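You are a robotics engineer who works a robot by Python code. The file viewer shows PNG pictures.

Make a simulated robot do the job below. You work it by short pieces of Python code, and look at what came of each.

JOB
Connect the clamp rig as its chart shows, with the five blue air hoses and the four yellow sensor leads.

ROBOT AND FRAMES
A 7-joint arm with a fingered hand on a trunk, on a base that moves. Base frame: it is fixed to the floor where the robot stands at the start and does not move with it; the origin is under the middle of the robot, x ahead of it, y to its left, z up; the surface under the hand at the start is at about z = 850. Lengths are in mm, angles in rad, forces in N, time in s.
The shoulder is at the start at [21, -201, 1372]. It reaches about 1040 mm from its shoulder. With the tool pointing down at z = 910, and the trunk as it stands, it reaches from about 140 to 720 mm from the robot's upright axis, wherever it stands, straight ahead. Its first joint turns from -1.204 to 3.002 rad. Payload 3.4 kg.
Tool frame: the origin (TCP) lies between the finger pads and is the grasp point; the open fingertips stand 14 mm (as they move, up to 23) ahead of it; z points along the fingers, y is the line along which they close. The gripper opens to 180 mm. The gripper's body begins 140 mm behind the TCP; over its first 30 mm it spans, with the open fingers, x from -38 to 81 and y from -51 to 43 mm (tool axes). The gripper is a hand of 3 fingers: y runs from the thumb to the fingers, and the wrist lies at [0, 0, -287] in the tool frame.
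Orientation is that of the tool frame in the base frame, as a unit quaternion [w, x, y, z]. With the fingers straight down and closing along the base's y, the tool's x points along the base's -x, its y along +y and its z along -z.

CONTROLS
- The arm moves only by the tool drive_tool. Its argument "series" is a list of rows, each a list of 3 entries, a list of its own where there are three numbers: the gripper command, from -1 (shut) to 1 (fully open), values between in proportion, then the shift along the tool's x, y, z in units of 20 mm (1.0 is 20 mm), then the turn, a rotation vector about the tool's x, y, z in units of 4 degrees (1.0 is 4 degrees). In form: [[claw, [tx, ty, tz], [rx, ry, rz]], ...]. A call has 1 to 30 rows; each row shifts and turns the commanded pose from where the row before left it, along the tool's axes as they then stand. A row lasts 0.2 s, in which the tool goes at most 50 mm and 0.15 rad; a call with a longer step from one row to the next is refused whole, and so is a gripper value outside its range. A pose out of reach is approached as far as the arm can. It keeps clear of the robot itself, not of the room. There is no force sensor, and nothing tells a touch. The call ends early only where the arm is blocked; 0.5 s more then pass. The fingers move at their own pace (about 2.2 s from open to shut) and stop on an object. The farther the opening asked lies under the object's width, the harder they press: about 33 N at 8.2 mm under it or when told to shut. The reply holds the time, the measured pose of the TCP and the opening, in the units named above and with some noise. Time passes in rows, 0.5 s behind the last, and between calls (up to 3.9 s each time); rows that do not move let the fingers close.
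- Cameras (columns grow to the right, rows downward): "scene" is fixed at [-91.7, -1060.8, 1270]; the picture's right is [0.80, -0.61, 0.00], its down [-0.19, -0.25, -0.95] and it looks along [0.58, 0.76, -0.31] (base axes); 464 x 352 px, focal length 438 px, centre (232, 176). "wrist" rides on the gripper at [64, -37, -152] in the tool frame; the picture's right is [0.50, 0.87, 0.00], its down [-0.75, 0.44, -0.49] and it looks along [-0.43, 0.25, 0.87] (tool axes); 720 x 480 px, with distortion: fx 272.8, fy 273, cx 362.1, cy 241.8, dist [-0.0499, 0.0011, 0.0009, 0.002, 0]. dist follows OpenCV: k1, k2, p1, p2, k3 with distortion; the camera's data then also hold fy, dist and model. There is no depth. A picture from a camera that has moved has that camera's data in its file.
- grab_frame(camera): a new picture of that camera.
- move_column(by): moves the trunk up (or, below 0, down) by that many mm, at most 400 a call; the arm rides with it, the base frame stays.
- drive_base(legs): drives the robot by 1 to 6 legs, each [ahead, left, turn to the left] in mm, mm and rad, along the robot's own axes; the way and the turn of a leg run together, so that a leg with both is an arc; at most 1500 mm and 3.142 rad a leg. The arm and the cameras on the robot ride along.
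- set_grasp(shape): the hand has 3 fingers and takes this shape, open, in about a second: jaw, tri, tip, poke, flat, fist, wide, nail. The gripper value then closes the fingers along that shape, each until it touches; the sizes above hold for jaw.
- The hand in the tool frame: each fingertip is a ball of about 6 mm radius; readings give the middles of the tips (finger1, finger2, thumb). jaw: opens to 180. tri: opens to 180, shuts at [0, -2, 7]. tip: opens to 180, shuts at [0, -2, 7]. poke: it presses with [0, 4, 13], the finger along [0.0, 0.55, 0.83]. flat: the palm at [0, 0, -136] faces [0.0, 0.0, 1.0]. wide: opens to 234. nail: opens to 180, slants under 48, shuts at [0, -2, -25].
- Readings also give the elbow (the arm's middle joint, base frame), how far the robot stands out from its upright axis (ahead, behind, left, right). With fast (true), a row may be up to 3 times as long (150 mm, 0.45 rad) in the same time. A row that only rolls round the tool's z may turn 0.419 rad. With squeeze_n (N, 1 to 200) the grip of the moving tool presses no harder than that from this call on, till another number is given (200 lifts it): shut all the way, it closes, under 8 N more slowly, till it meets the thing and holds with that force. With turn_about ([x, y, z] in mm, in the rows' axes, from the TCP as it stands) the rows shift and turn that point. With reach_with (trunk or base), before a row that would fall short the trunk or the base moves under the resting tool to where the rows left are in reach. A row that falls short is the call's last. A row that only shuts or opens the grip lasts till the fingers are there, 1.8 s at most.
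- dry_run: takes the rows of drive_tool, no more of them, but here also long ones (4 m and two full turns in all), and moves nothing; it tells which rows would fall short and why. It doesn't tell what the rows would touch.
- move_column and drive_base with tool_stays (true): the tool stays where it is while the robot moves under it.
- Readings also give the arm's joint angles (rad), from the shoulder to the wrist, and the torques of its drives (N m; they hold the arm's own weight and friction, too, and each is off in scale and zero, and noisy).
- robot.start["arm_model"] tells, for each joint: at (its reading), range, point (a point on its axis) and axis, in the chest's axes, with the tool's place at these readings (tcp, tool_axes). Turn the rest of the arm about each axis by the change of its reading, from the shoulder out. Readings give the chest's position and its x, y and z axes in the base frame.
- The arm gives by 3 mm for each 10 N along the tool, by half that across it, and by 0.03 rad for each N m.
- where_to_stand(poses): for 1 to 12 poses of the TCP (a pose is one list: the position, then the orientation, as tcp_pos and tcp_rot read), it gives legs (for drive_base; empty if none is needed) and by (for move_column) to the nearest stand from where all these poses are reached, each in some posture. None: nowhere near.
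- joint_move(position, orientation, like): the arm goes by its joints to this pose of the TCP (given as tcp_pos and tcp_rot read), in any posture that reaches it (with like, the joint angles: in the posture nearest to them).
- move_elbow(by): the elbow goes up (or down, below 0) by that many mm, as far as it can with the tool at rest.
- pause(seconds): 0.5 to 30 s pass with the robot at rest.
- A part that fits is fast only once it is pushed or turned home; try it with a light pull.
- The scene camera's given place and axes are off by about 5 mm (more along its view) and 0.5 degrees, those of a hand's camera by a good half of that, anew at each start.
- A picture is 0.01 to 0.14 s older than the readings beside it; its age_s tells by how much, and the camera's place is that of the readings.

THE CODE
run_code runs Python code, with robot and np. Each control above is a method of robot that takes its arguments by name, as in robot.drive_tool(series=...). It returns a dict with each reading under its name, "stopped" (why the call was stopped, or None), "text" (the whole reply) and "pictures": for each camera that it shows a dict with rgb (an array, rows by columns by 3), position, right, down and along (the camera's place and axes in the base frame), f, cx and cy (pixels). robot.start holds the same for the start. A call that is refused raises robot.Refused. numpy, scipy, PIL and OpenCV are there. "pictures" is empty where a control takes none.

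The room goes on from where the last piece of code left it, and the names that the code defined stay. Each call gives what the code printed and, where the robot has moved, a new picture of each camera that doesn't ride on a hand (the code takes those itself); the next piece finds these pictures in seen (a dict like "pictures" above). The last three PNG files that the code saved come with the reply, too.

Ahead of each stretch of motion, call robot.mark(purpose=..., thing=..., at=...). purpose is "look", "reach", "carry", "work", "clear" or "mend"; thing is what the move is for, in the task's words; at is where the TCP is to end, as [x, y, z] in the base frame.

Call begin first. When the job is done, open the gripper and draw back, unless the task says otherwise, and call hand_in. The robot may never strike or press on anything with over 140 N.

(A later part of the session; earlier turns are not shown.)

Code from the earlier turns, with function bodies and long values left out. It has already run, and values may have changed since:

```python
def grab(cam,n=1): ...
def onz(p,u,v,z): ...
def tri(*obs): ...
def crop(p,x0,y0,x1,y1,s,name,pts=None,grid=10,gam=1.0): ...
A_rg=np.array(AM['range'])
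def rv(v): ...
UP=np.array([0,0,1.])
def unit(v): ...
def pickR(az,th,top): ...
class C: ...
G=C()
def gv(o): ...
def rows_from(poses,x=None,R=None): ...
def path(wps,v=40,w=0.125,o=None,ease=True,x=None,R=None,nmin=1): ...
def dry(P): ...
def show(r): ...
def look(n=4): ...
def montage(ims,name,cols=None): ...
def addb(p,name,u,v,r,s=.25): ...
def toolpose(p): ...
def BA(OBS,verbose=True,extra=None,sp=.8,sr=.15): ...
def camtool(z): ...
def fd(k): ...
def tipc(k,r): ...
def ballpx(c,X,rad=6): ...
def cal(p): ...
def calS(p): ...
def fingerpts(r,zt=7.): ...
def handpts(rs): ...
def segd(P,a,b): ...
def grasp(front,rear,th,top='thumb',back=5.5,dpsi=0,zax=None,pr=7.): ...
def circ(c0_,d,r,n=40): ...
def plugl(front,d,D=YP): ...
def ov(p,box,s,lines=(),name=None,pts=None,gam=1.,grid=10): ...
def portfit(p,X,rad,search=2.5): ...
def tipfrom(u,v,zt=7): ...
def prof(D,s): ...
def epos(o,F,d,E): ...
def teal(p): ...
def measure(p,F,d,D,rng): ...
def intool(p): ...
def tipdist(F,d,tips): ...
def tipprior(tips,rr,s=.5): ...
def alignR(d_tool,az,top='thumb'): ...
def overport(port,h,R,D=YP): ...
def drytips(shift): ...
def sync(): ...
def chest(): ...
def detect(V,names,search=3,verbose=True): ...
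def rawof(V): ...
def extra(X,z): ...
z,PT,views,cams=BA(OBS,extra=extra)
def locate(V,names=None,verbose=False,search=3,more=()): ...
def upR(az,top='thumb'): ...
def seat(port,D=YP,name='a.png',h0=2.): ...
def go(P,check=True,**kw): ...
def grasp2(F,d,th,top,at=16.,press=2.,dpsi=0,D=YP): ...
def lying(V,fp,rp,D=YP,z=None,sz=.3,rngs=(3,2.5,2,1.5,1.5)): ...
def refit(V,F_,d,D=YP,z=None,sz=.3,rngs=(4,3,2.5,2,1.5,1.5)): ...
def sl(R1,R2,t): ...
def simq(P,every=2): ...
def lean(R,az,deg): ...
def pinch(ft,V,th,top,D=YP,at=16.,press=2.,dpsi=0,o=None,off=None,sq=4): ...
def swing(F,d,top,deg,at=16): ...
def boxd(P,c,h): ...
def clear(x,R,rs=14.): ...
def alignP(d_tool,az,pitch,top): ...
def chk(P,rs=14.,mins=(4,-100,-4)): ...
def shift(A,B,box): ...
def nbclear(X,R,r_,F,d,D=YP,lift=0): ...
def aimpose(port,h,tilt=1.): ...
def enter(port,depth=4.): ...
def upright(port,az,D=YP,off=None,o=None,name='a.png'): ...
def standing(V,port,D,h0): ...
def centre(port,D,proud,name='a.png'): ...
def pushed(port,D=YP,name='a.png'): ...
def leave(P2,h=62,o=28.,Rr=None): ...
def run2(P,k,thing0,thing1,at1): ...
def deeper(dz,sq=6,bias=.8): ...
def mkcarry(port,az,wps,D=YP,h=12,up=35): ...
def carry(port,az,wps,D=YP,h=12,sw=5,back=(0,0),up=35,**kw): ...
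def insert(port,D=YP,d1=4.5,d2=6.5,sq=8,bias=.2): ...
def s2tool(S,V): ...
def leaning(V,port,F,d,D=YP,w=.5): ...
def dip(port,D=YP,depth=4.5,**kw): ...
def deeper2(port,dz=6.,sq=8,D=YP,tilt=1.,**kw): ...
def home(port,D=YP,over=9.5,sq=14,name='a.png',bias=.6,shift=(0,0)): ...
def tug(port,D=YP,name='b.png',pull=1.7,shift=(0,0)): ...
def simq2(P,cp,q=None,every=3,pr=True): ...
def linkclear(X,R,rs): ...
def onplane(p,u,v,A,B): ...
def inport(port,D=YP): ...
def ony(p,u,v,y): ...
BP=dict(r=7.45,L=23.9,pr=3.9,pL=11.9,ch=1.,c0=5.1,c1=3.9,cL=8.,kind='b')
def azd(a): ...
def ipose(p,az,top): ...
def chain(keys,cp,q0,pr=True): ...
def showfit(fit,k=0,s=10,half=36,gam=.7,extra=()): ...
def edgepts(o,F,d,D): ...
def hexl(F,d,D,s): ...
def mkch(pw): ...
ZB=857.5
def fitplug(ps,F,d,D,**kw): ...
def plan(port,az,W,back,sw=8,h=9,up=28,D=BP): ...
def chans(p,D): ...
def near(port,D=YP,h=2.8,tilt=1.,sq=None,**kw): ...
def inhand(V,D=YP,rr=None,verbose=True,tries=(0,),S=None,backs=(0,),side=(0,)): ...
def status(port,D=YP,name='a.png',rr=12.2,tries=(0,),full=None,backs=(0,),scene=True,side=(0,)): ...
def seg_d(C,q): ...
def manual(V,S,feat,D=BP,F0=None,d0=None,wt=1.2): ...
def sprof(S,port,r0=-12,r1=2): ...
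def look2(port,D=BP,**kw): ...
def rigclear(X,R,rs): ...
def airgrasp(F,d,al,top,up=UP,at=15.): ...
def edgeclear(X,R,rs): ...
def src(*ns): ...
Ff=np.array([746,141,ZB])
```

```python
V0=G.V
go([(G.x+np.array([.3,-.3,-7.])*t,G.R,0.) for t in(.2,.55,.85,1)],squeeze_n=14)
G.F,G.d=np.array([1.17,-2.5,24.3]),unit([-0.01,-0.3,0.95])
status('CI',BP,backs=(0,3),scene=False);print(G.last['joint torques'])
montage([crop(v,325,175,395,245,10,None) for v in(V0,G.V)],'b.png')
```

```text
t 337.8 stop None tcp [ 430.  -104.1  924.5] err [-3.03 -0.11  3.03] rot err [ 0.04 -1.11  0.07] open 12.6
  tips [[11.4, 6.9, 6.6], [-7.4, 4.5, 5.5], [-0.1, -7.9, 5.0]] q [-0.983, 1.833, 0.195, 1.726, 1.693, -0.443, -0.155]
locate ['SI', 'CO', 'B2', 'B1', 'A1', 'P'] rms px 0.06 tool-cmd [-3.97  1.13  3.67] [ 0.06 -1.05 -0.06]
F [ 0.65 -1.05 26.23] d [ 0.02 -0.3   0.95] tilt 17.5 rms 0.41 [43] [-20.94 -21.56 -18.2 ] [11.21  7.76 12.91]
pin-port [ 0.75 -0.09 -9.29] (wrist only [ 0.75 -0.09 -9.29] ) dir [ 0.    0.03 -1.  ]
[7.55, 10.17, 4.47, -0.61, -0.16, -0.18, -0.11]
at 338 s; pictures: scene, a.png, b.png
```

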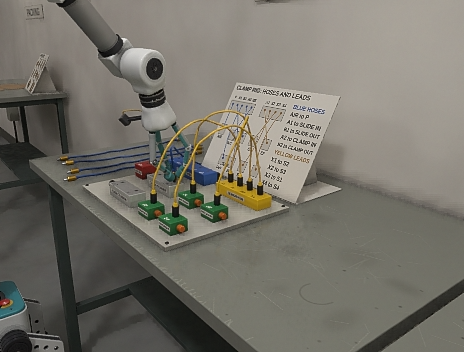

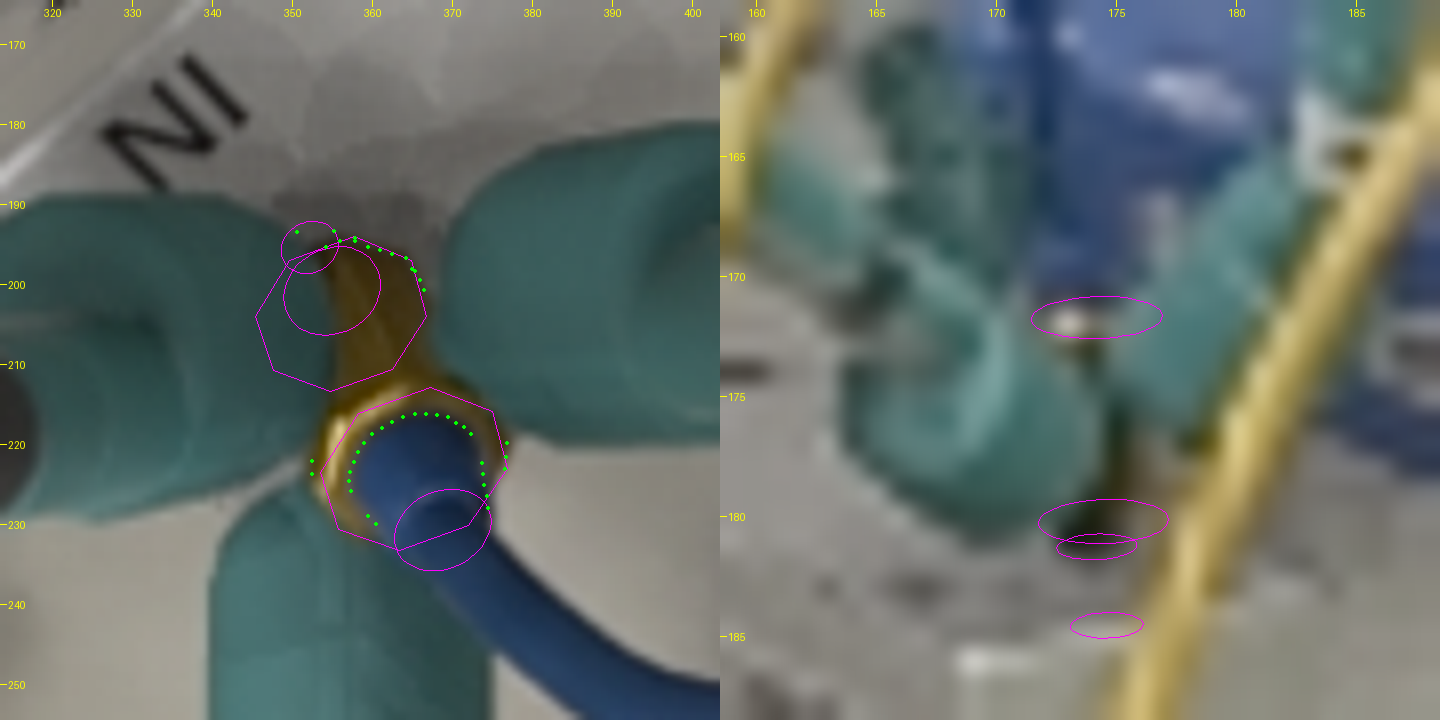

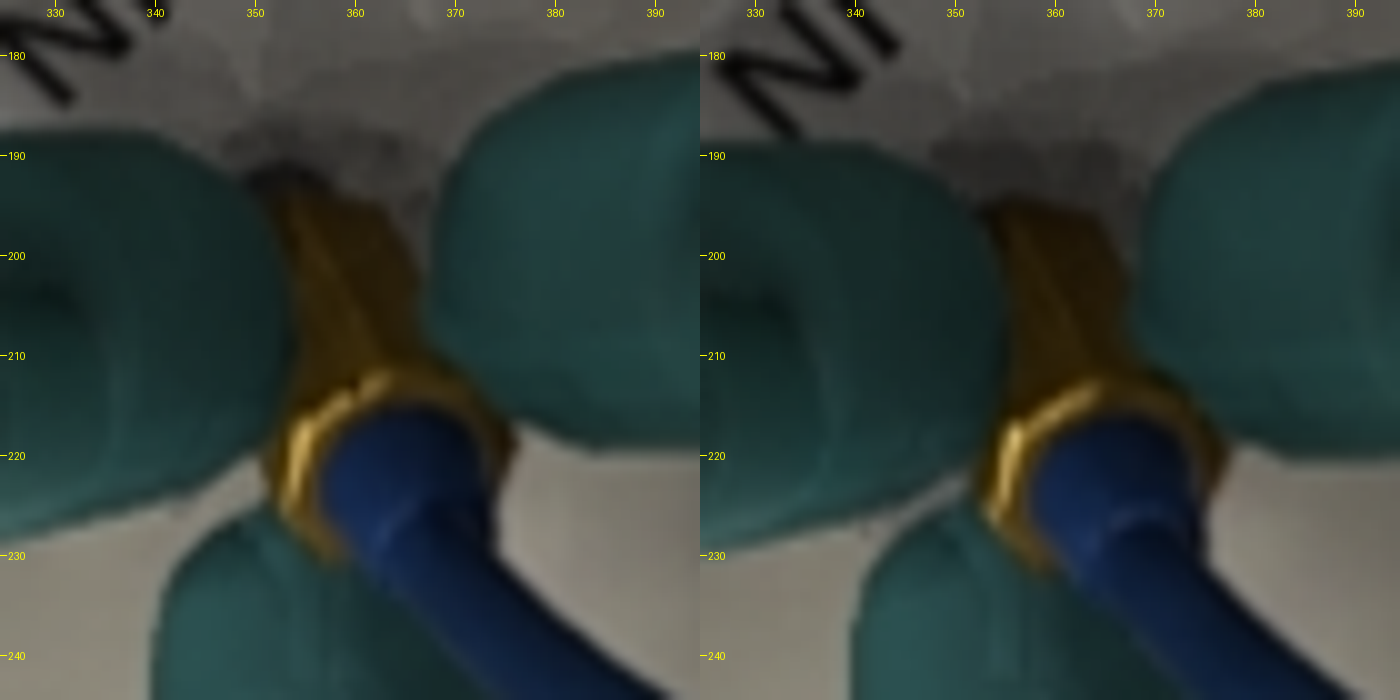

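```python
V1=G.V;G.off=np.array([-2.5,1.4,.6]);G.h1=(G.V['tool'][0]-PT['CI'])[2];G.proud=4.
go([(G.x+np.array([-.4,0,-8.])*t,G.R,0.) for t in(.2,.5,.8,1)],squeeze_n=14)
V=pushed('CI',BP);print(G.last['joint torques'])
montage([crop(v,325,175,395,245,10,None,gam=.7) for v in(V1,G.V)],'b.png')
```

```text
t 338.9 stop None tcp [ 430.6 -103.5  918.3] err [-2.03  0.49  4.83] rot err [ 0.03 -1.13  0.16] open 13.3
  tips [[11.8, 8.2, 7.5], [-7.4, 4.5, 5.5], [-0.2, -7.3, 5.1]] q [-1.03, 1.85, 0.22, 1.709, 1.716, -0.421, -0.169]
locate ['SI', 'CO', 'B2', 'B1', 'A1', 'P'] rms px 0.07 tool-cmd [-2.5   1.24  5.23] [ 0.08 -1.08  0.  ]
tcp-port [-4.53 -3.84 21.7 ] hand sank 6.4 (was proud 4.0), force about 15 N | fit [ 0.04  0.09 -0.23] [-0.03  0.   -1.  ]
[7.44, 9.33, 4.55, -0.56, -0.13, 0.01, -0.05]
at 339 s; pictures: scene, a.png, b.png
```

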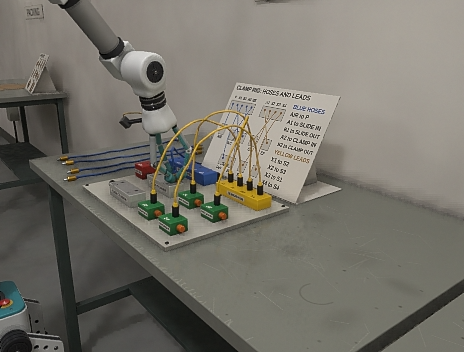

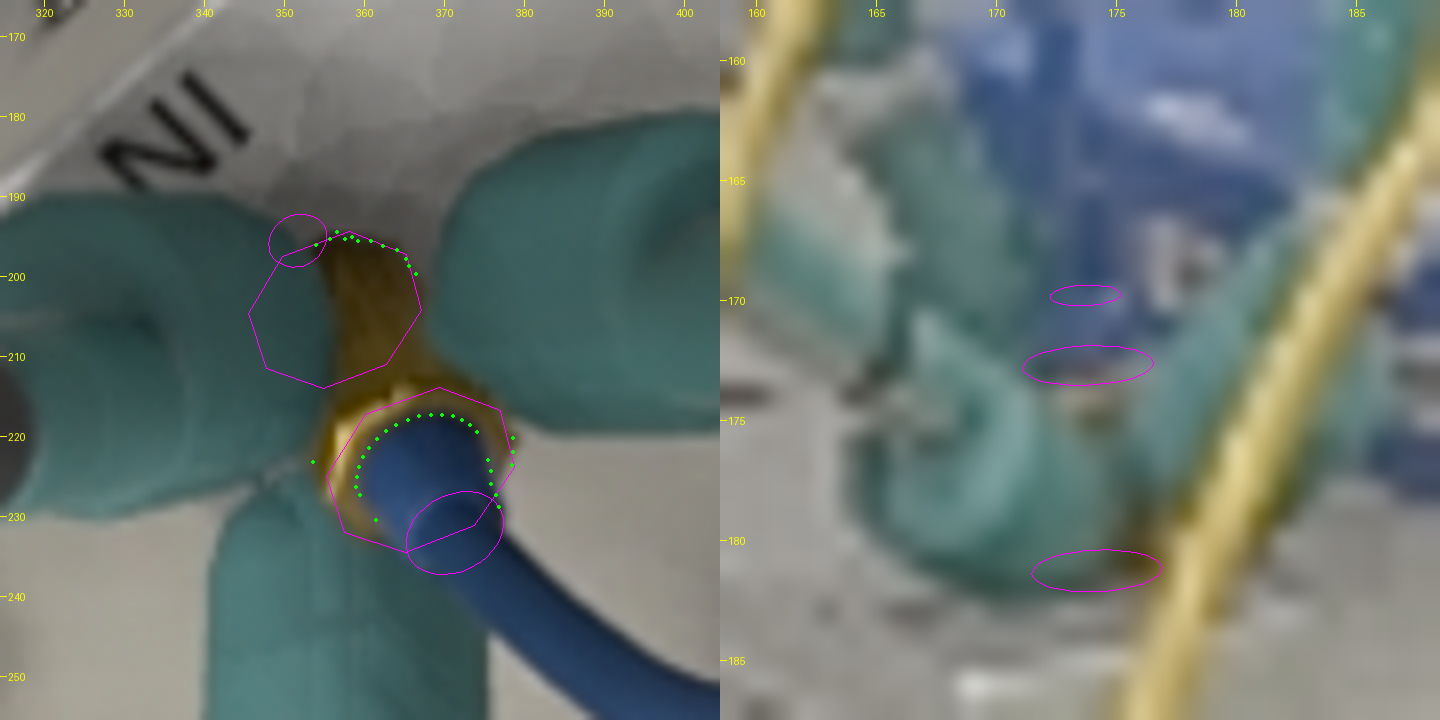

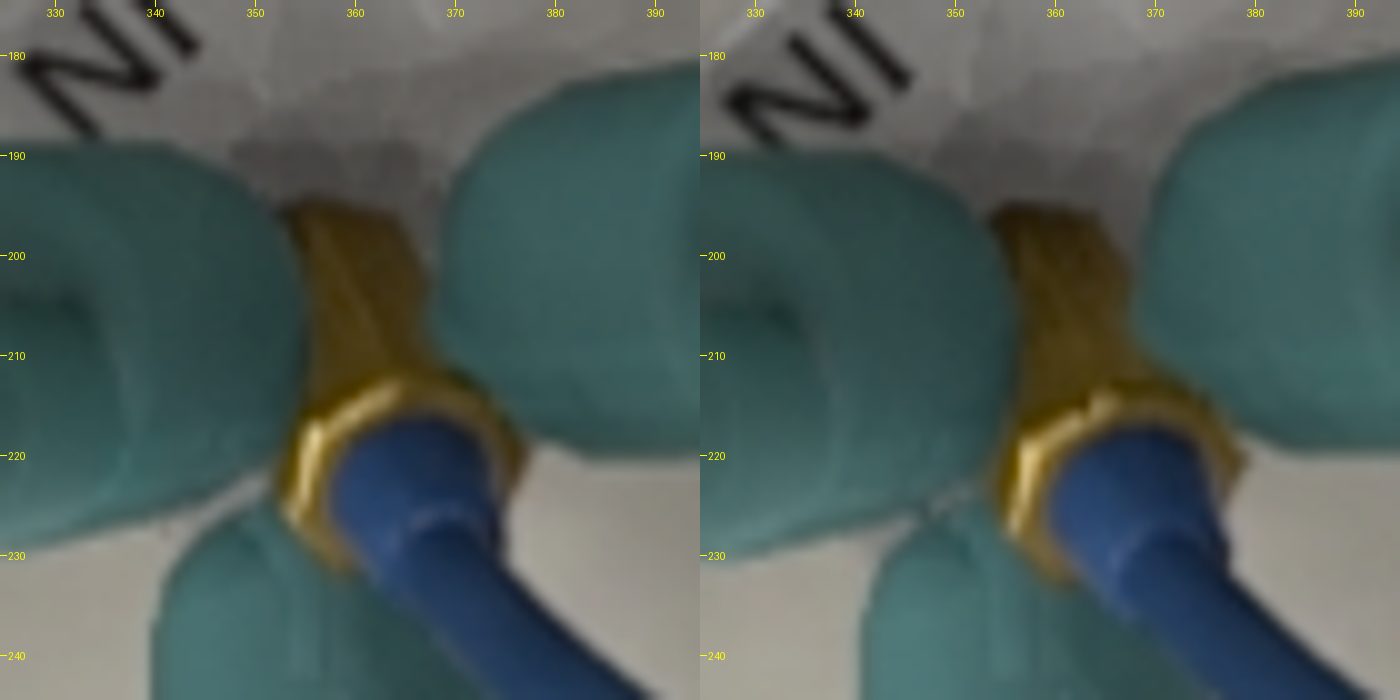

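```python
tug('CI',BP,pull=1.9);print(G.last['joint torques'])
```

```text
t 339.8 stop None tcp [ 429.  -105.1  918.9] err [-3.63 -1.11 -2.32] rot err [ 0.17 -0.93  0.1 ] open 12.6
  tips [[13.0, 6.9, 7.4], [-7.4, 4.5, 5.5], [-0.2, -7.3, 5.1]] q [-1.005, 1.84, 0.204, 1.721, 1.698, -0.433, -0.157]
locate ['SI', 'CO', 'B2', 'B1', 'A1', 'P'] rms px 0.06 tool-cmd [-2.96  0.83 -1.46] [ 0.1  -0.88 -0.07]
tcp-port [-4.99 -4.26 22.77] hand sank 5.4 (was proud 4.0), force about -7 N | fit [ 0.03 -0.09 -0.87] [-0.02  0.01 -1.  ]
rose by 1.1 under the pull
[11.98, 10.02, 5.96, -1.42, -0.63, -0.13, -0.07]
at 340 s; pictures: scene, b.png
```

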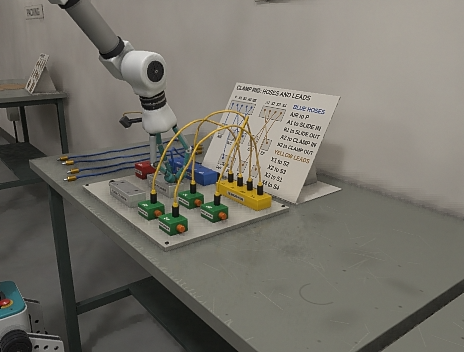

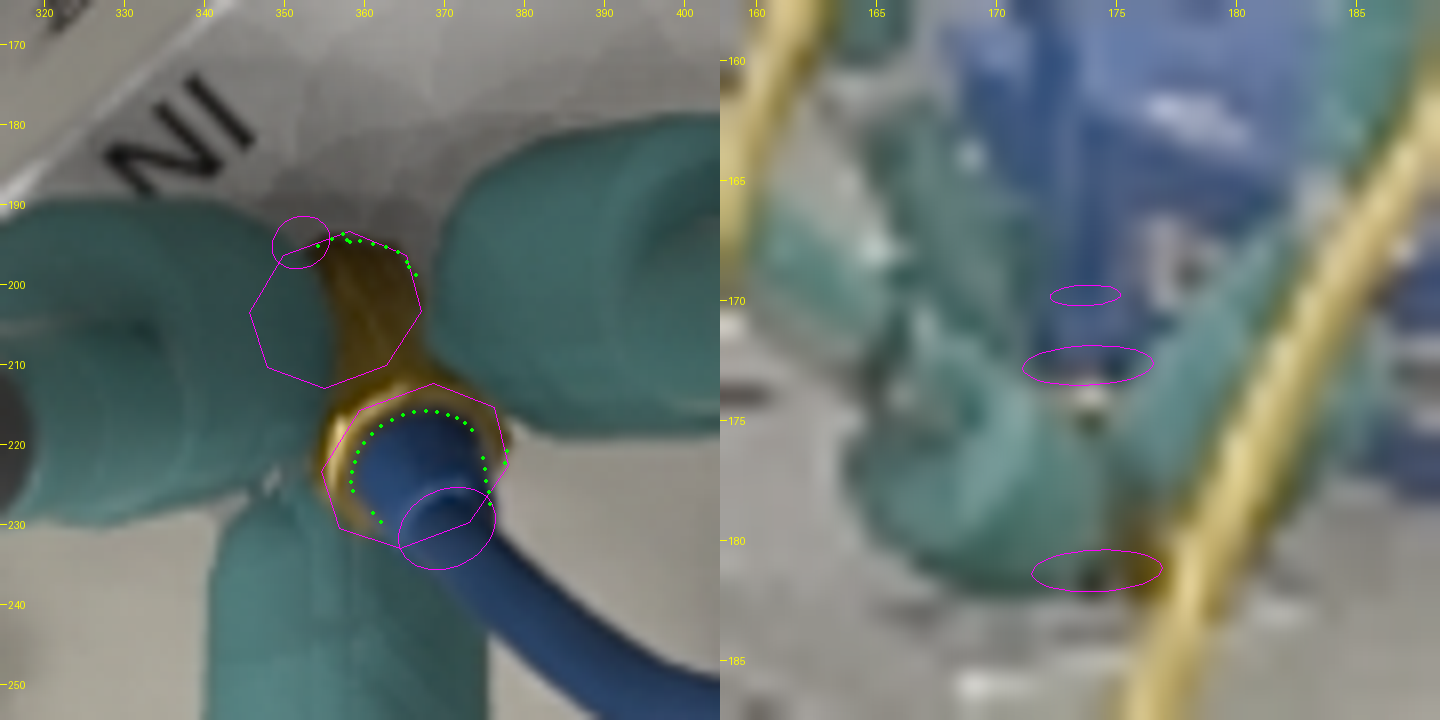

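```python
DONE=globals().get('DONE',[]);
def tipw(X,R,k,rad):return X+R@(fd(k)*rad+[0,0,7.])
Ff=np.array([746,141,ZB]);df=azd(22);nf=azd(112)
for az in(-15,-20,-25,-30):
    R=pickR(az,43,'f1');rad=26
    tp=Ff-df*15-nf*17;tp[2]=850.5+7.5
    X=tp-R@(fd('f2')*rad+[0,0,7.])
    print(az,X,np.round(clear(X,R,rad),1),np.round(clear(X+UP*35,R,rad),1),[((tipw(X,R,k,rad)-Ff)@np.array([df,nf,UP]).T).round(1) for k in('f1','f2','thumb')])
R=pickR(-25,43,'f1');X=tp-R@(fd('f2')*26+[0,0,7.]);Xh=X+[-6,6,38]
R1=sl(G.R,R,.45)
P=leave([((418,-112,1030),G.R),((470,0,1085),sl(G.R,R,.35)),((610,150,1040),sl(G.R,R,.85)),(Xh+[-25,15,45],R),(Xh,R)],h=55,o=30.)
P=[(x,R_,30. if i<8 else min(40.,30.+2*(i-8))) for i,(x,R_,o) in enumerate(P)]
print(chk(P,26));simq(P,2)
```

```text
-15 [747.91 140.4  872.28] [ 4.5 43.6  1.1] [ 4.3 56.8 36.1] [array([ 19.8, -15. ,  29. ]), array([-15. , -17. ,   0.5]), array([12.1, 19. ,  0.5])]
-20 [749.68 139.5  872.28] [11.3 46.2  1.1] [ 9.6 57.9 36.1] [array([ 19.8, -18.1,  29. ]), array([-15. , -17. ,   0.5]), array([15.1, 16.5,  0.5])]
-25 [751.37 138.44 872.28] [18.  49.3  1.1] [14.8 60.2 36.1] [array([ 19.6, -21.1,  29. ]), array([-15. , -17. ,   0.5]), array([17.9, 13.7,  0.5])]
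-30 [752.96 137.25 872.28] [24.3 53.2  1.1] [19.8 63.5 36.1] [array([ 19.1, -24.1,  29. ]), array([-15. , -17. ,   0.5]), array([20.5, 10.7,  0.5])]
rows 22 min clearance chart/rig/table [19.82  2.44 39.1 ] [21  0 21]
would fall short: row 17, 18, 19, 20, 21, 22 (row 17: joint 1, 7 at its end (1 is at the shoulder); short by 29.0 mm and 0.14 rad; another posture of the arm reaches the last pose; with reach_with the robot looks for a place from which the rows are in reach)
False
0 [-1.05  1.87  0.24  1.68  1.79 -0.45 -0.23] 0.0 0.0 [ 102. -107. 1460.] [ 355. -140. 1195.]
2 [-0.92  1.85  0.16  1.71  1.78 -0.49 -0.22] 0.0 0.0 [  91. -109. 1471.] [ 356. -140. 1216.]
4 [-0.38  1.92 -0.26  1.82  1.92 -0.58 -0.29] 0.0 0.0 [  58. -106. 1531.] [ 342. -148. 1300.]
6 [-0.29  2.06 -0.4   1.95  1.96 -0.38 -0.01] 0.0 0.0 [  60.  -88. 1580.] [ 325. -123. 1327.]
8 [-0.53  2.43 -0.38  2.1   2.2   0.08  0.28] 0.0 0.0 [ 152.   -2. 1656.] [ 323.  -57. 1335.]
10 [-0.64  2.55 -0.22  2.12  2.84  0.23  0.05] 1.1 0.4 [ 195.   37. 1661.] [ 327.    5. 1323.]
12 [-0.75  2.55 -0.12  2.13  2.84  0.42  0.3 ] 15.9 6.5 [ 220.   40. 1637.] [ 333.   37. 1291.]
14 [-0.89  2.55  0.    2.07  2.84  0.56  0.53] 32.2 13.4 [ 250.   44. 1601.] [ 352.   63. 1252.]
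16 [-1.05  2.55  0.12  1.94  2.84  0.62  0.75] 45.1 19.5 [ 276.   47. 1559.] [ 384.   75. 1212.]
18 [-1.13  2.55  0.21  1.75  2.84  0.47  0.9 ] 67.4 23.3 [ 287.   49. 1536.] [ 438.   67. 1205.]
20 [-1.13  2.55  0.21  1.67  2.84  0.36  1.01] 131.2 25.2 [ 287.   50. 1536.] [ 459.   53. 1215.]
21 [-1.13  2.55  0.2   1.66  2.84  0.34  1.01] 147.5 24.7 [ 287.   49. 1536.] [ 461.   48. 1215.]
at 340 s; pictures: scene
```

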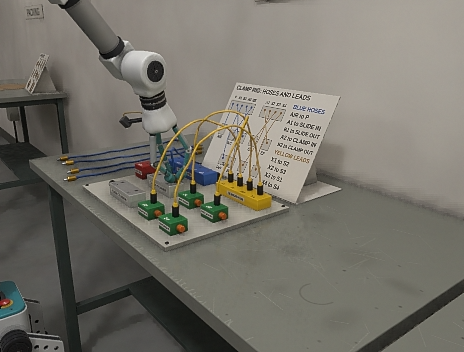

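```python
print(A_rg)
for x,R_,o,r in G.log[-26:]:
    print(r['time_s'],np.round(x),'z',R_[:,2].round(2),'f1az %.0f'%np.degrees(np.arctan2(*(R_@fd('f1'))[1::-1])),r['joint angles'],r['elbow'],r['robot x, y, heading'])
print(G.last['text'])
```

```text
[[-1.15  2.97]
 [-0.4   2.57]
 [-2.57  2.57]
 [ 0.03  2.51]
 [-2.86  2.86]
 [-2.01  2.01]
 [-3.    3.  ]]
258.1 [ 591. -315. 1052.] z [ 0.02  0.07 -1.  ] f1az 149 [1.791, 0.916, -2.079, 1.726, 1.693, -1.168, -0.798] [270.8, -488.2, 1464.1] [-0.1, -1.3, 0.001]
259.9 [ 622. -270. 1152.] z [ 0.15  0.25 -0.96] f1az 118 [1.869, 0.974, -1.969, 1.777, 1.784, -1.11, -0.271] [252.0, -500.4, 1495.6] [-0.1, -1.3, 0.001]
267.6 [791. 171. 891.] z [ 0.72  0.02 -0.69] f1az 1 [0.965, 0.576, -1.566, 0.99, 0.408, -0.431, 2.227] [259.3, 78.2, 1240.2] [-41.7, 456.7, 0.007]
269.5 [791. 171. 865.] z [ 0.73  0.04 -0.68] f1az 3 [0.913, 0.525, -1.529, 0.871, 0.351, -0.333, 2.218] [258.3, 95.9, 1221.3] [-41.9, 456.7, 0.007]
274.6 [563. -62. 939.] z [-0.24 -0.49 -0.84] f1az 62 [1.367, 0.614, -2.042, 0.983, 1.382, -1.445, 0.456] [299.8, 61.5, 1351.7] [-41.7, 456.7, 0.007]
276.6 [561. -63. 933.] z [-0.38 -0.51 -0.77] f1az 68 [1.211, 0.278, -2.089, 0.286, 1.534, -1.501, 0.061] [323.9, 179.9, 1289.9] [-41.8, 456.8, 0.007]
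279.4 [556. -67. 932.] z [-0.38 -0.51 -0.77] f1az 68 [1.253, 0.354, -2.121, 0.454, 1.548, -1.497, 0.136] [325.7, 151.8, 1303.9] [-41.8, 456.7, 0.007]
281.7 [556. -66. 926.] z [-0.38 -0.51 -0.77] f1az 68 [1.251, 0.332, -2.164, 0.415, 1.593, -1.489, 0.119] [326.0, 161.3, 1300.7] [-41.8, 456.7, 0.007]
283.4 [560. -65. 926.] z [-0.38 -0.51 -0.77] f1az 68 [1.227, 0.297, -2.131, 0.33, 1.571, -1.497, 0.08] [326.1, 173.7, 1287.8] [-41.8, 456.7, 0.007]
284.7 [555. -65. 927.] z [-0.38 -0.51 -0.77] f1az 68 [1.267, 0.37, -2.133, 0.506, 1.548, -1.497, 0.173] [329.0, 143.9, 1306.0] [-41.7, 456.7, 0.007]
286.7 [554. -64. 929.] z [-0.38 -0.51 -0.77] f1az 68 [1.304, 0.426, -2.138, 0.634, 1.536, -1.503, 0.236] [325.2, 123.4, 1319.3] [-41.7, 456.7, 0.007]
287.5 [555. -64. 927.] z [-0.38 -0.51 -0.77] f1az 68 [1.288, 0.403, -2.133, 0.581, 1.541, -1.501, 0.211] [323.7, 135.3, 1313.9] [-41.8, 456.7, 0.007]
288.7 [557. -64. 924.] z [-0.38 -0.51 -0.77] f1az 68 [1.253, 0.351, -2.124, 0.461, 1.548, -1.497, 0.152] [326.8, 151.7, 1299.1] [-41.8, 456.7, 0.007]
289.7 [558. -61. 927.] z [-0.38 -0.51 -0.77] f1az 68 [1.264, 0.361, -2.122, 0.492, 1.545, -1.503, 0.169] [326.9, 147.7, 1303.5] [-41.8, 456.7, 0.007]
290.8 [559. -60. 922.] z [-0.38 -0.51 -0.77] f1az 68 [1.225, 0.302, -2.124, 0.36, 1.56, -1.496, 0.105] [327.8, 172.1, 1287.0] [-41.7, 456.8, 0.007]
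292.8 [561. -62. 922.] z [-0.32 -0.54 -0.77] f1az 74 [1.288, 0.466, -2.068, 0.73, 1.414, -1.484, 0.227] [318.3, 112.1, 1321.2] [-41.8, 456.8, 0.007]
304.9 [133.  42. 708.] z [ 0.37 -0.   -0.93] f1az 62 [0.504, 1.257, -2.185, 1.672, -0.859, -0.649, 2.525] [34.4, -100.8, 1296.6] [-41.8, 456.7, 0.007]
306.5 [176.  18. 702.] z [ 0.32 -0.01 -0.95] f1az 61 [0.569, 1.274, -2.126, 1.635, -0.689, -0.473, 2.372] [40.6, -103.1, 1304.8] [-41.8, 456.7, 0.007]
308.8 [175.  17. 703.] z [ 0.32 -0.01 -0.95] f1az 61 [0.562, 1.276, -2.122, 1.634, -0.698, -0.473, 2.379] [40.9, -102.1, 1307.9] [-41.8, 456.7, 0.007]
316.1 [ 595.  176. 1300.] z [ 0.35  0.05 -0.94] f1az 85 [-0.595, 2.37, 0.604, 1.925, 1.892, -0.93, 0.429] [164.4, 0.8, 1656.7] [-41.7, 456.7, 0.007]
334.6 [ 431. -102.  944.] z [ 0.3   0.15 -0.94] f1az 84 [-0.836, 1.742, 0.143, 1.766, 1.653, -0.513, -0.173] [55.3, -124.3, 1452.9] [-41.7, 456.7, 0.007]
335.5 [ 432. -104.  938.] z [ 0.28  0.13 -0.95] f1az 84 [-0.89, 1.794, 0.159, 1.754, 1.667, -0.496, -0.15] [73.0, -119.3, 1459.7] [-41.8, 456.7, 0.007]
336.7 [ 433. -104.  928.] z [ 0.27  0.13 -0.96] f1az 84 [-0.946, 1.822, 0.178, 1.74, 1.677, -0.464, -0.145] [83.7, -111.5, 1461.2] [-41.7, 456.7, 0.007]
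337.8 [ 433. -104.  921.] z [ 0.27  0.13 -0.96] f1az 84 [-0.983, 1.833, 0.195, 1.726, 1.693, -0.443, -0.155] [87.4, -112.6, 1459.2] [-41.8, 456.7, 0.007]
338.9 [ 433. -104.  913.] z [ 0.27  0.13 -0.96] f1az 84 [-1.03, 1.85, 0.22, 1.709, 1.716, -0.421, -0.169] [93.7, -111.6, 1460.0] [-41.9, 456.7, 0.007]
339.8 [ 433. -104.  921.] z [ 0.27  0.13 -0.96] f1az 84 [-1.005, 1.84, 0.204, 1.721, 1.698, -0.433, -0.157] [90.3, -112.6, 1460.4] [-41.7, 456.7, 0.007]
time_s: 339.8
tcp_pos: [429.0, -105.1, 918.9]
tcp_rot: [0.083, 0.549, 0.821, 0.134]
opening: 12.6
shape: jaw
fingertips: [[13.0, 6.9, 7.4], [-7.4, 4.5, 5.5], [-0.2, -7.3, 5.1]]
joint angles: [-1.005, 1.84, 0.204, 1.721, 1.698, -0.433, -0.157]
joint torques: [11.98, 10.02, 5.96, -1.42, -0.63, -0.13, -0.07]
elbow: [90.3, -112.6, 1460.4]
joints allow a turn about the tool's z of: [4.014, -2.793]
trunk travel left (down, up): [-534.0, 8.0]
robot x, y, heading: [-41.7, 456.7, 0.007]
stands out: [505.0, 276.0, 260.0, 651.0]
chest position: [-39.9, 450.4, 1427.1]
chest axes: [[1.0, 0.007, -0.0019], [-0.007, 1.0, 0.0064], [0.002, -0.0063, 1.0]]
at 340 s; pictures: none, as the robot has not moved
```

```python
R=pickR(-22,43,'f1');X=tp-R@(fd('f2')*26+[0,0,7.]);Xh=X+[-6,6,38]
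def tryp(W):
    P=leave(W+[(Xh+[-25,15,45],R),(Xh,R)],h=55,o=30.);t=dry(P);print(len(P),t[:150]);return P
for a,b,c in[((400,-115,1030),(330,-20,1060),(480,150,1020)),((380,-120,1020),(270,-40,1020),(420,150,1000)),((370,-120,1010),(230,-40,980),(400,170,980)),((400,-115,1030),(380,40,1060),(520,190,1020))]:
  for t1,t2 in((0,.3),(.3,.8),(.7,1.)):
    P=tryp([(a,G.R),(b,sl(G.R,R,t1)),(c,sl(G.R,R,t2))])
```

```text
27 every row is in reach
fingertips at the last pose, as now bent (base frame): [[757.0, 140.0, 920.0], [741.0, 137.0, 906.0], [746.0, 150.0, 908.0]]
24 every row is in reach
fingertips at the last pose, as now bent (base frame): [[757.0, 140.0, 921.0], [741.0, 137.0, 907.0], [746.0, 150.0, 908.0]]
30 every row is in reach
fingertips at the last pose, as now bent (base frame): [[757.0, 140.0, 920.0], [741.0, 137.0, 907.0], [746.0, 150.0, 908.0]]
28 every row is in reach
fingertips at the last pose, as now bent (base frame): [[757.0, 140.0, 920.0], [741.0, 137.0, 907.0], [746.0, 150.0, 908.0]]
26 would fall short: row 13, 14, 15, 16, 17, 18, 19, 20, 21, 22, 23, 24 (row 13: the arm would meet the robot's body; short by 6.0 mm and 0.017 rad; anot
33 every row is in reach
fingertips at the last pose, as now bent (base frame): [[703.0, 154.0, 975.0], [687.0, 152.0, 962.0], [692.0, 165.0, 963.0]]
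30 every row is in reach
fingertips at the last pose, as now bent (base frame): [[757.0, 140.0, 920.0], [741.0, 137.0, 907.0], [747.0, 151.0, 908.0]]
27 every row is in reach
fingertips at the last pose, as now bent (base frame): [[757.0, 140.0, 921.0], [741.0, 137.0, 907.0], [746.0, 151.0, 909.0]]
35 every row is in reach
fingertips at the last pose, as now bent (base frame): [[634.0, 161.0, 979.0], [618.0, 158.0, 966.0], [624.0, 171.0, 967.0]]
28 would fall short: row 20, 21, 22, 23, 24, 25, 26, 27, 28 (row 20: joint 1, 7 at its end (1 is at the shoulder); short by 7.0 mm and 0.035 rad; another
24 every row is in reach
fingertips at the last pose, as now bent (base frame): [[757.0, 140.0, 920.0], [741.0, 137.0, 906.0], [746.0, 150.0, 908.0]]
29 every row is in reach
fingertips at the last pose, as now bent (base frame): [[757.0, 140.0, 920.0], [741.0, 137.0, 907.0], [746.0, 150.0, 908.0]]
at 340 s; pictures: scene
```

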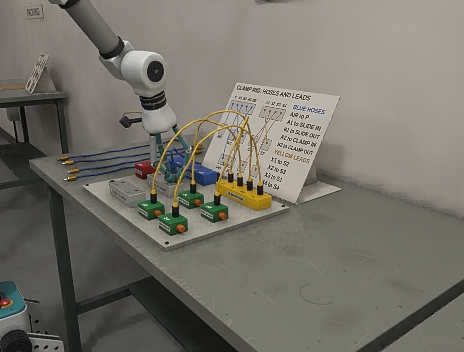

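```python
P=tryp([((402,-114,1030),G.R),((345,-5,1060),sl(G.R,R,.3)),((495,160,1020),sl(G.R,R,.8))])
P=[(x,R_,30. if i<9 else min(40.,30.+4*(i-8))) for i,(x,R_,o) in enumerate(P)]
if chk(P,26,mins=(8,-100,4)):
    run2(P,7,'first blue air hose at CLAMP IN','other plug of the first blue air hose',X)
    DONE.append('CI')
    V=locate(cal(look(6)));crop(V,0,0,720,480,2,'a.png',grid=50);print(G.last['elbow'])
    S=calS(grab('scene',12));crop(S,100,90,290,220,7,'b.png',grid=10)
```

```text
24 every row is in reach
fingertips at the last pose, as now bent (base frame): [[757.0, 140.0, 920.0], [741.0, 137.0, 906.0], [746.0, 150.0, 908.0]]
rows 24 min clearance chart/rig/table [16.97  2.44 39.1 ] [23  0 23]
every row is in reach
t 347.8 stop None tcp [741.6 144.9 913.5] err [-2.77 -0.19  3.22] rot err [ 0.07 -0.8   0.19] open 41.1
  tips [[23.0, 12.5, 6.6], [-23.2, 12.5, 7.8], [0.1, -26.0, 6.5]] q [0.499, 0.267, -0.497, 1.178, -0.197, -0.946, 1.995]
locate [] rms px 0.00 tool-cmd [-4.1  -0.31  4.66] [ 0.15 -0.76  0.13]
[180.7, 171.0, 1112.7]
at 348 s; pictures: scene, a.png, b.png
```

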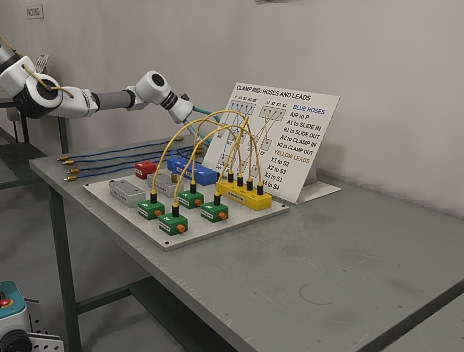

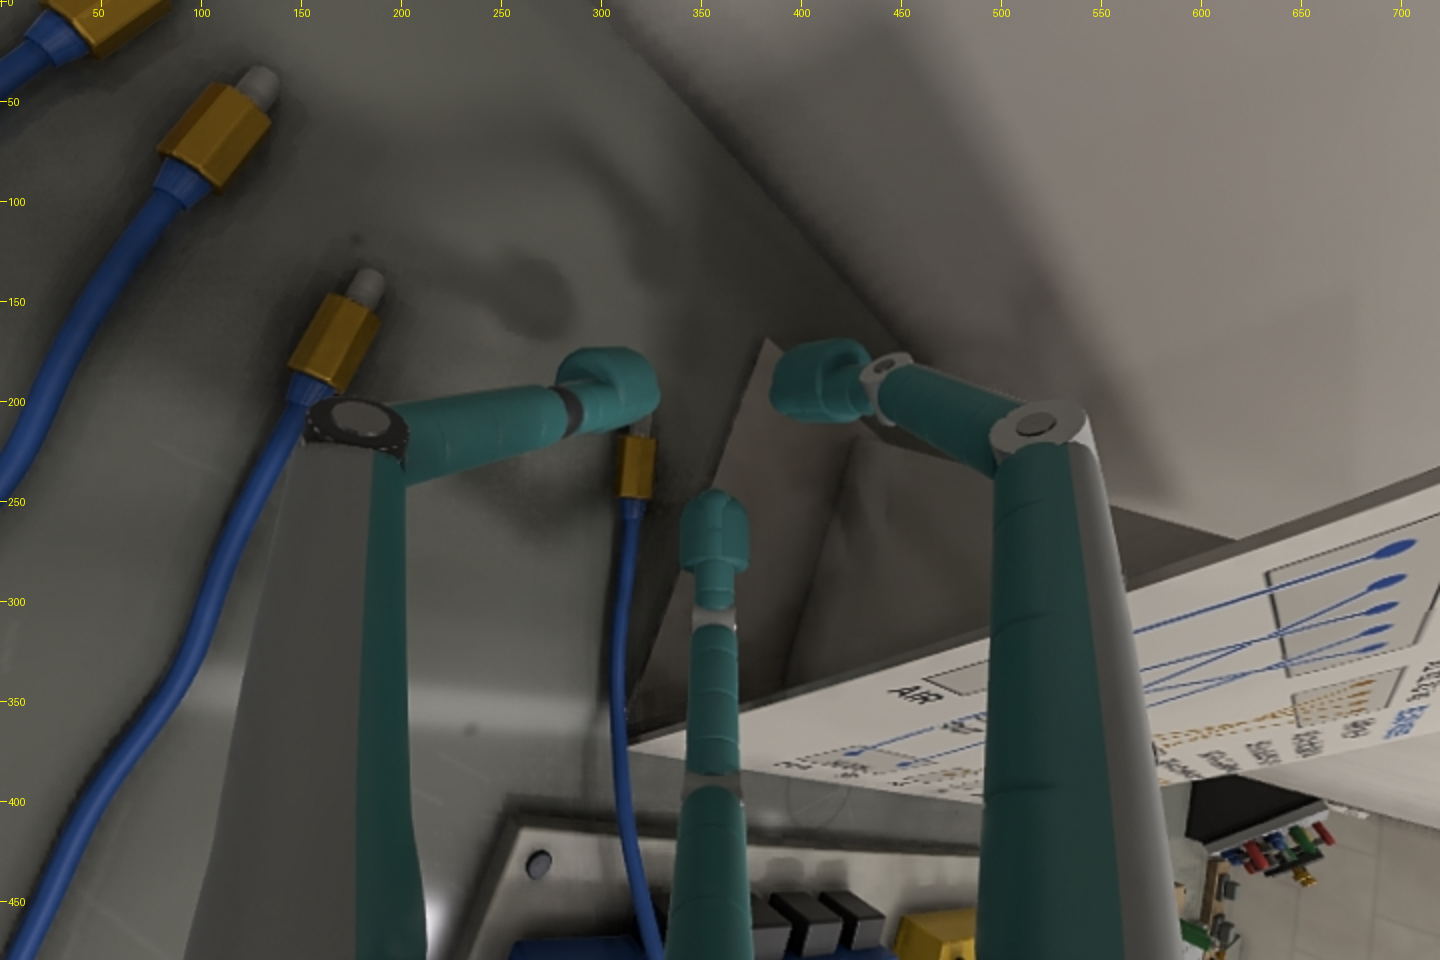

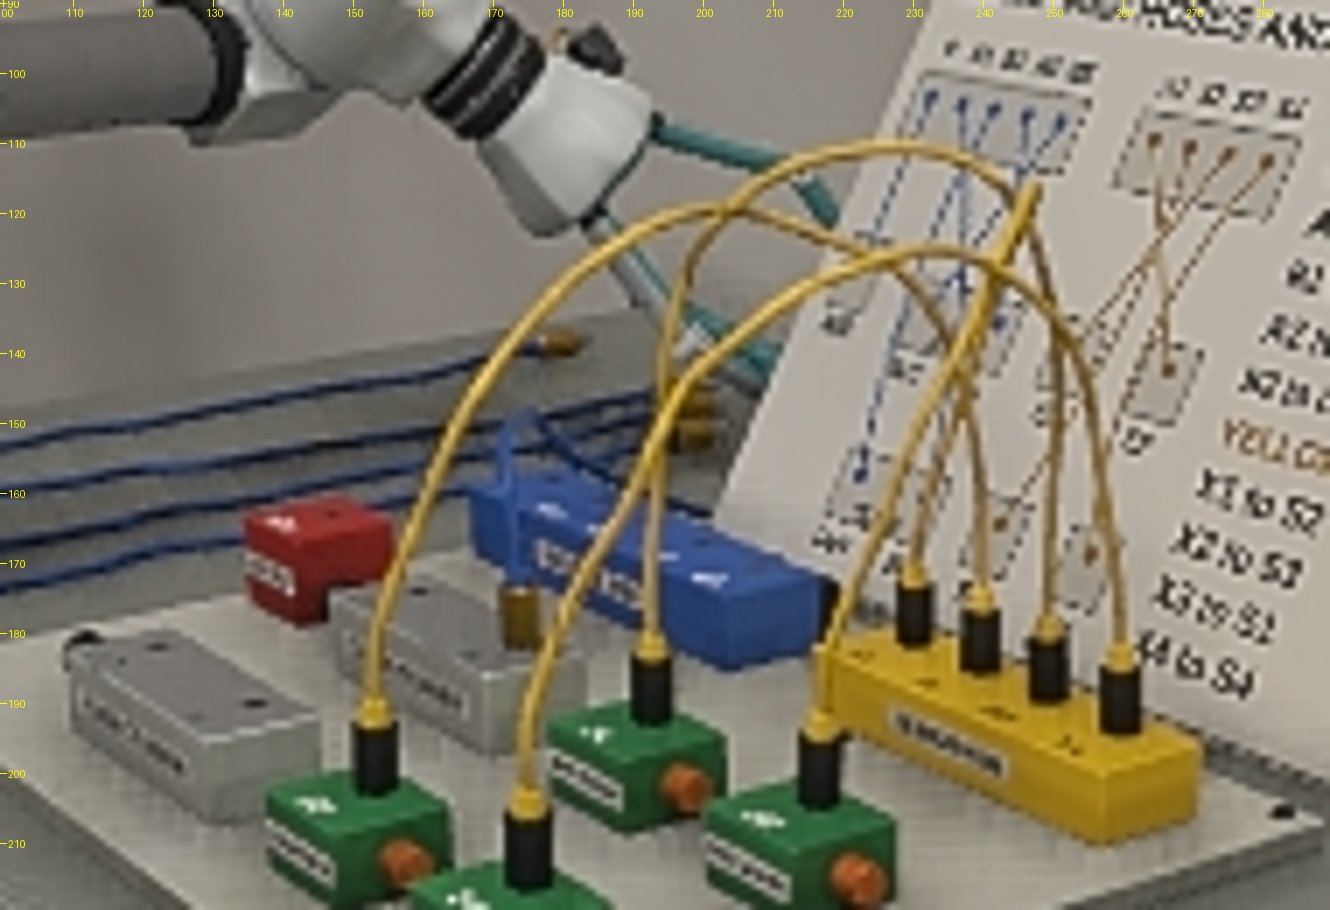

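```python
ft=lying(V,(319,217),(317,248),BP,ZB)
showfit(ft,s=9,half=45).save('a.png')
print('chart base edge',[onz(V,*u,856).round(1) for u in[(382,169),(356,240),(340,287),(314,358)]],'sheet corner',onz(V,314,374,858).round(1))
print('hose',[onz(V,*u,853.5).round(1) for u in[(314,265),(309,310),(308,350)]])
f2_=lying(V,(177,152),(159,190),BP,ZB);f3_=lying(V,(119,51),(93,84),BP,ZB)
print(tri((V,600,275),(S,228.5,97)))
```

```text
F [748.69 140.28 857.7 ] az 21.3 dz 0.00 sd [0.13 0.22 0.36 0.01 0.02] rms 0.24 [84]
chart base edge [array([826.9, 101.2, 856. ]), array([751.7,  98.2, 856. ]), array([708.4,  95.4, 856. ]), array([648.8,  93.3, 856. ])] sheet corner [637.7  89.  858. ]
hose [array([715.2, 125.4, 853.5]), array([681.7, 113.4, 853.5]), array([652.9,  99.9, 853.5])]
F [734.08 240.68 859.66] az 3.8 dz 0.03 sd [0.14 0.06 0.48 0.01 0.01] rms 0.39 [95]
F [766.08 289.09 857.4 ] az 1.3 dz 0.02 sd [0.15 0.1  0.27 0.01 0.01] rms 0.25 [92]
(array([ 744.95,   91.77, 1046.93]), array([24.24, 24.24]))
at 348 s; pictures: a.png
```

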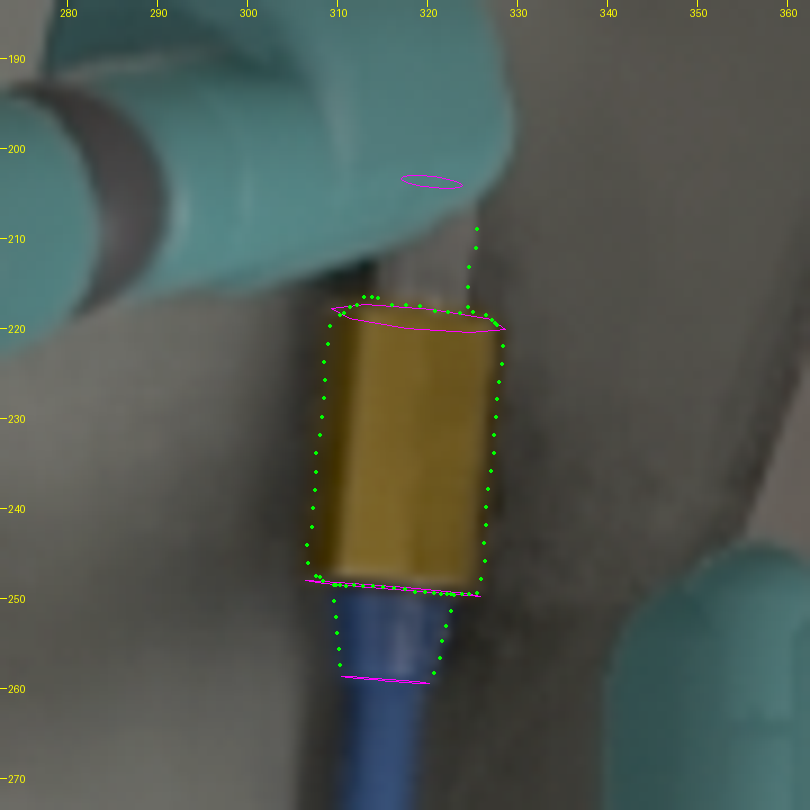

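```python
off=V['tool'][0]-G.x;off[2]=3.6
Ff=ft['F'].copy();df=azd(21.3);nf=azd(111.3)
def tippose(tp,az,rad):
    R=pickR(az,43,'f1');return tp-R@(fd('f2')*rad+[0,0,7.])-off,R
t0=Ff-df*14-nf*18.5;t0[2]=850.5+6.4+2.2
t1=t0+azd(126)*70
P=[]
for h in(30,17,6,0):P.append(tippose(t0+UP*h,-22,26)+(40.,))
for t in(.06,.18,.33,.48,.63,.78,.92,1.):
    P.append(tippose(t0+(t1-t0)*t,-22+52*t,26-3*t)+(40.-6*t,))
print([np.round(clear(x+off,R_,26-(40-o)/2),1).tolist() for x,R_,o in P]);print([rigclear(x+off,R_,24).min() for x,R_,o in P])
print(dry(P));print(np.array([np.r_[np.linalg.norm(r[1])*20,np.linalg.norm(r[2])*4] for r in rows_from(P)]).round(1).T)
print([((tipw(P[3][0]+off,P[3][1],k,26)-Ff)@np.array([df,nf,UP]).T).round(1) for k in('f1','f2','thumb')])
```

```text
[[10.6, 59.2, 32.2], [11.6, 53.8, 19.2], [12.1, 51.2, 8.2], [12.3, 50.3, 2.2], [11.4, 47.7, 2.2], [10.0, 43.1, 2.2], [9.0, 38.4, 2.2], [8.5, 34.8, 2.2], [8.1, 32.7, 2.2], [7.9, 31.7, 2.2], [8.1, 32.2, 2.2], [8.7, 32.8, 2.2]]
[np.float64(73.0), np.float64(62.6), np.float64(54.6), np.float64(50.6), np.float64(48.8), np.float64(45.7), np.float64(43.0), np.float64(41.4), np.float64(40.8), np.float64(41.0), np.float64(42.0), np.float64(42.8)]
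every row is in reach
fingertips at the last pose, as now bent (base frame): [[716.0, 205.0, 887.0], [705.0, 172.0, 857.0], [682.0, 211.0, 857.0]]
[[19.  13.  11.   6.   5.3 10.6 12.9 12.6 12.3 11.9 10.8  6. ]
 [ 0.   0.   0.   0.   3.1  6.2  7.8  7.8  7.8  7.8  7.3  4.2]]
[array([ 20.8, -20.4,  29.9]), array([-14. , -18.5,   1.4]), array([16.9, 14.3,  1.4])]
at 348 s; pictures: scene
```

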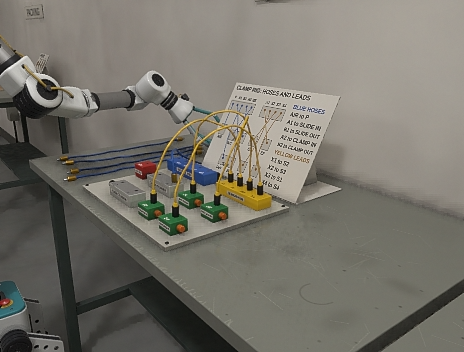

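```python
robot.mark(purpose='mend',thing='slide the loose plug of the first blue air hose away from the chart',at=P[-1][0].tolist())
go(P)
V=locate(cal(look(6)));crop(V,0,0,720,480,2,'a.png',grid=50)
```

```text
t 351.3 stop None tcp [696.8 193.8 871.8] err [-0.92  0.28  3.12] rot err [ 0.4  -0.68 -0.3 ] open 34.2
  tips [[20.4, 12.1, 7.0], [-20.0, 11.6, 7.5], [0.5, -24.1, 7.0]] q [0.632, 0.747, -1.026, 1.325, 1.016, -0.429, 0.988]
locate [] rms px 0.00 tool-cmd [-1.11 -1.57  3.74] [ 0.35 -0.78 -0.26]
at 351 s; pictures: scene, a.png
```

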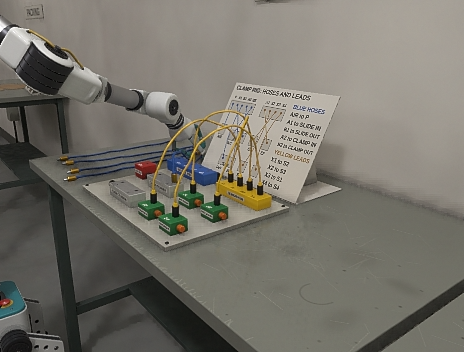

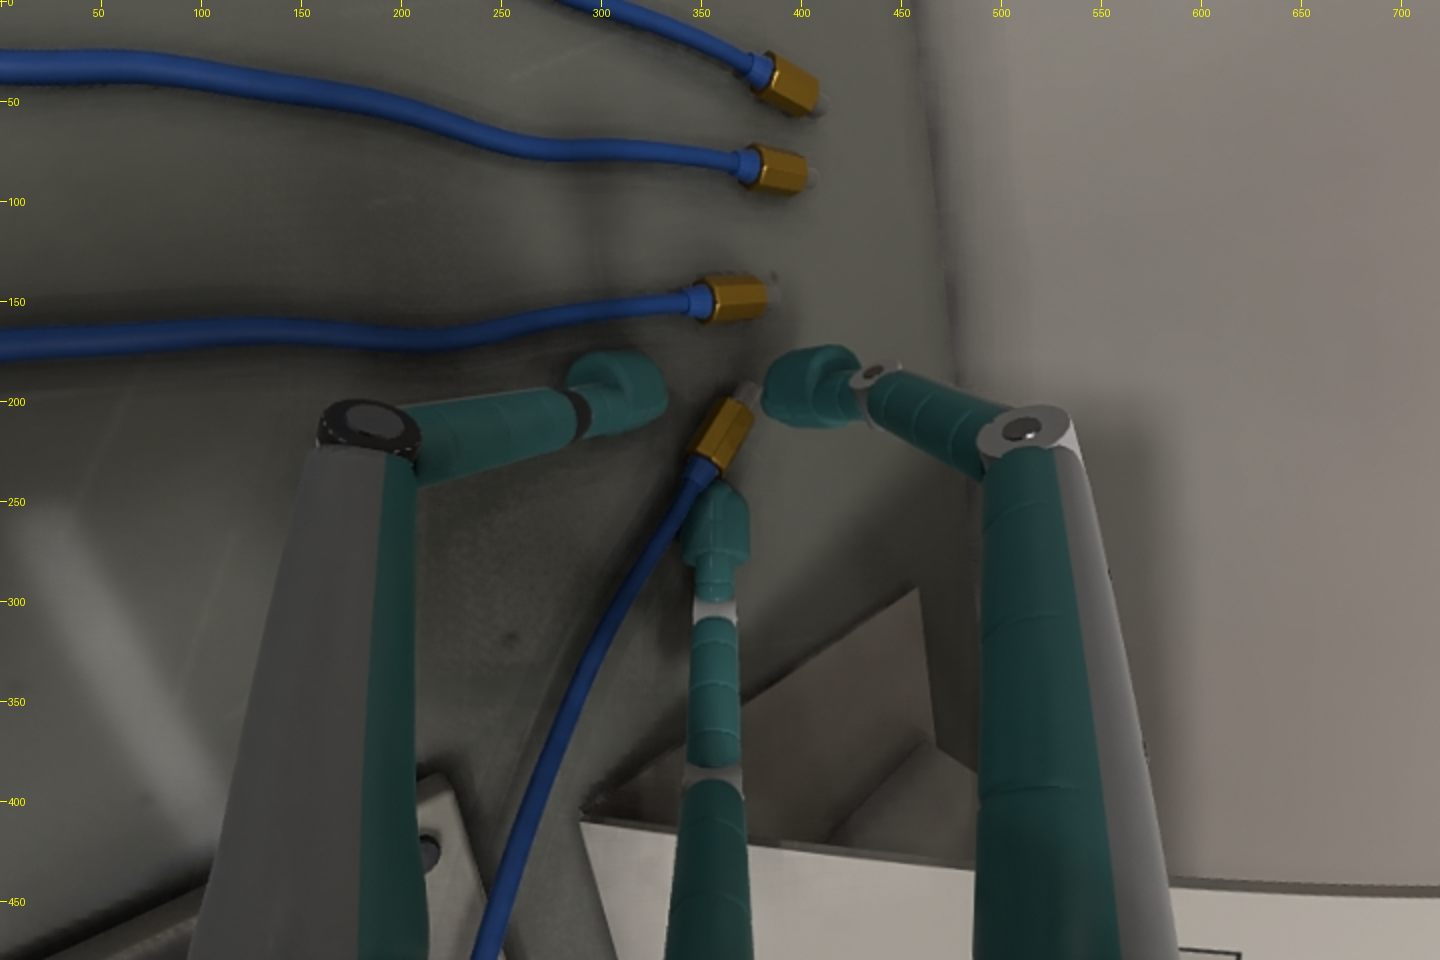

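```python
ft=lying(V,(370,202),(352,230),BP,ZB)
showfit(ft,s=9,half=45).save('a.png')
print('sheet corner',onz(V,290,411,858).round(1))
for dp in(0,-5,-10):
    Xg,Rg=grasp2(ft['F'],ft['d'],43,'f1',18.5,1.5,dp,BP);print(dp,Xg-V['tool'][0],np.round(clear(Xg,Rg,21),1),rigclear(Xg,Rg,21))
```

```text
F [720.6  200.72 857.46] az 41.8 dz -0.01 sd [0.29 0.11 0.28 0.01 0.01] rms 0.21 [80]
sheet corner [638.5  91.5 858. ]
0 [ 9.86 -3.88 -6.71] [-5.4 30.5 -3.6] [145.5  43.  221.   53.1]
-5 [ 9.83 -3.85 -6.71] [-1.1 31.9 -3.6] [144.1  41.5 215.1  56. ]
-10 [ 9.81 -3.81 -6.71] [ 2.5 34.2 -3.6] [145.   41.  211.6  50.4]
at 351 s; pictures: a.png
```

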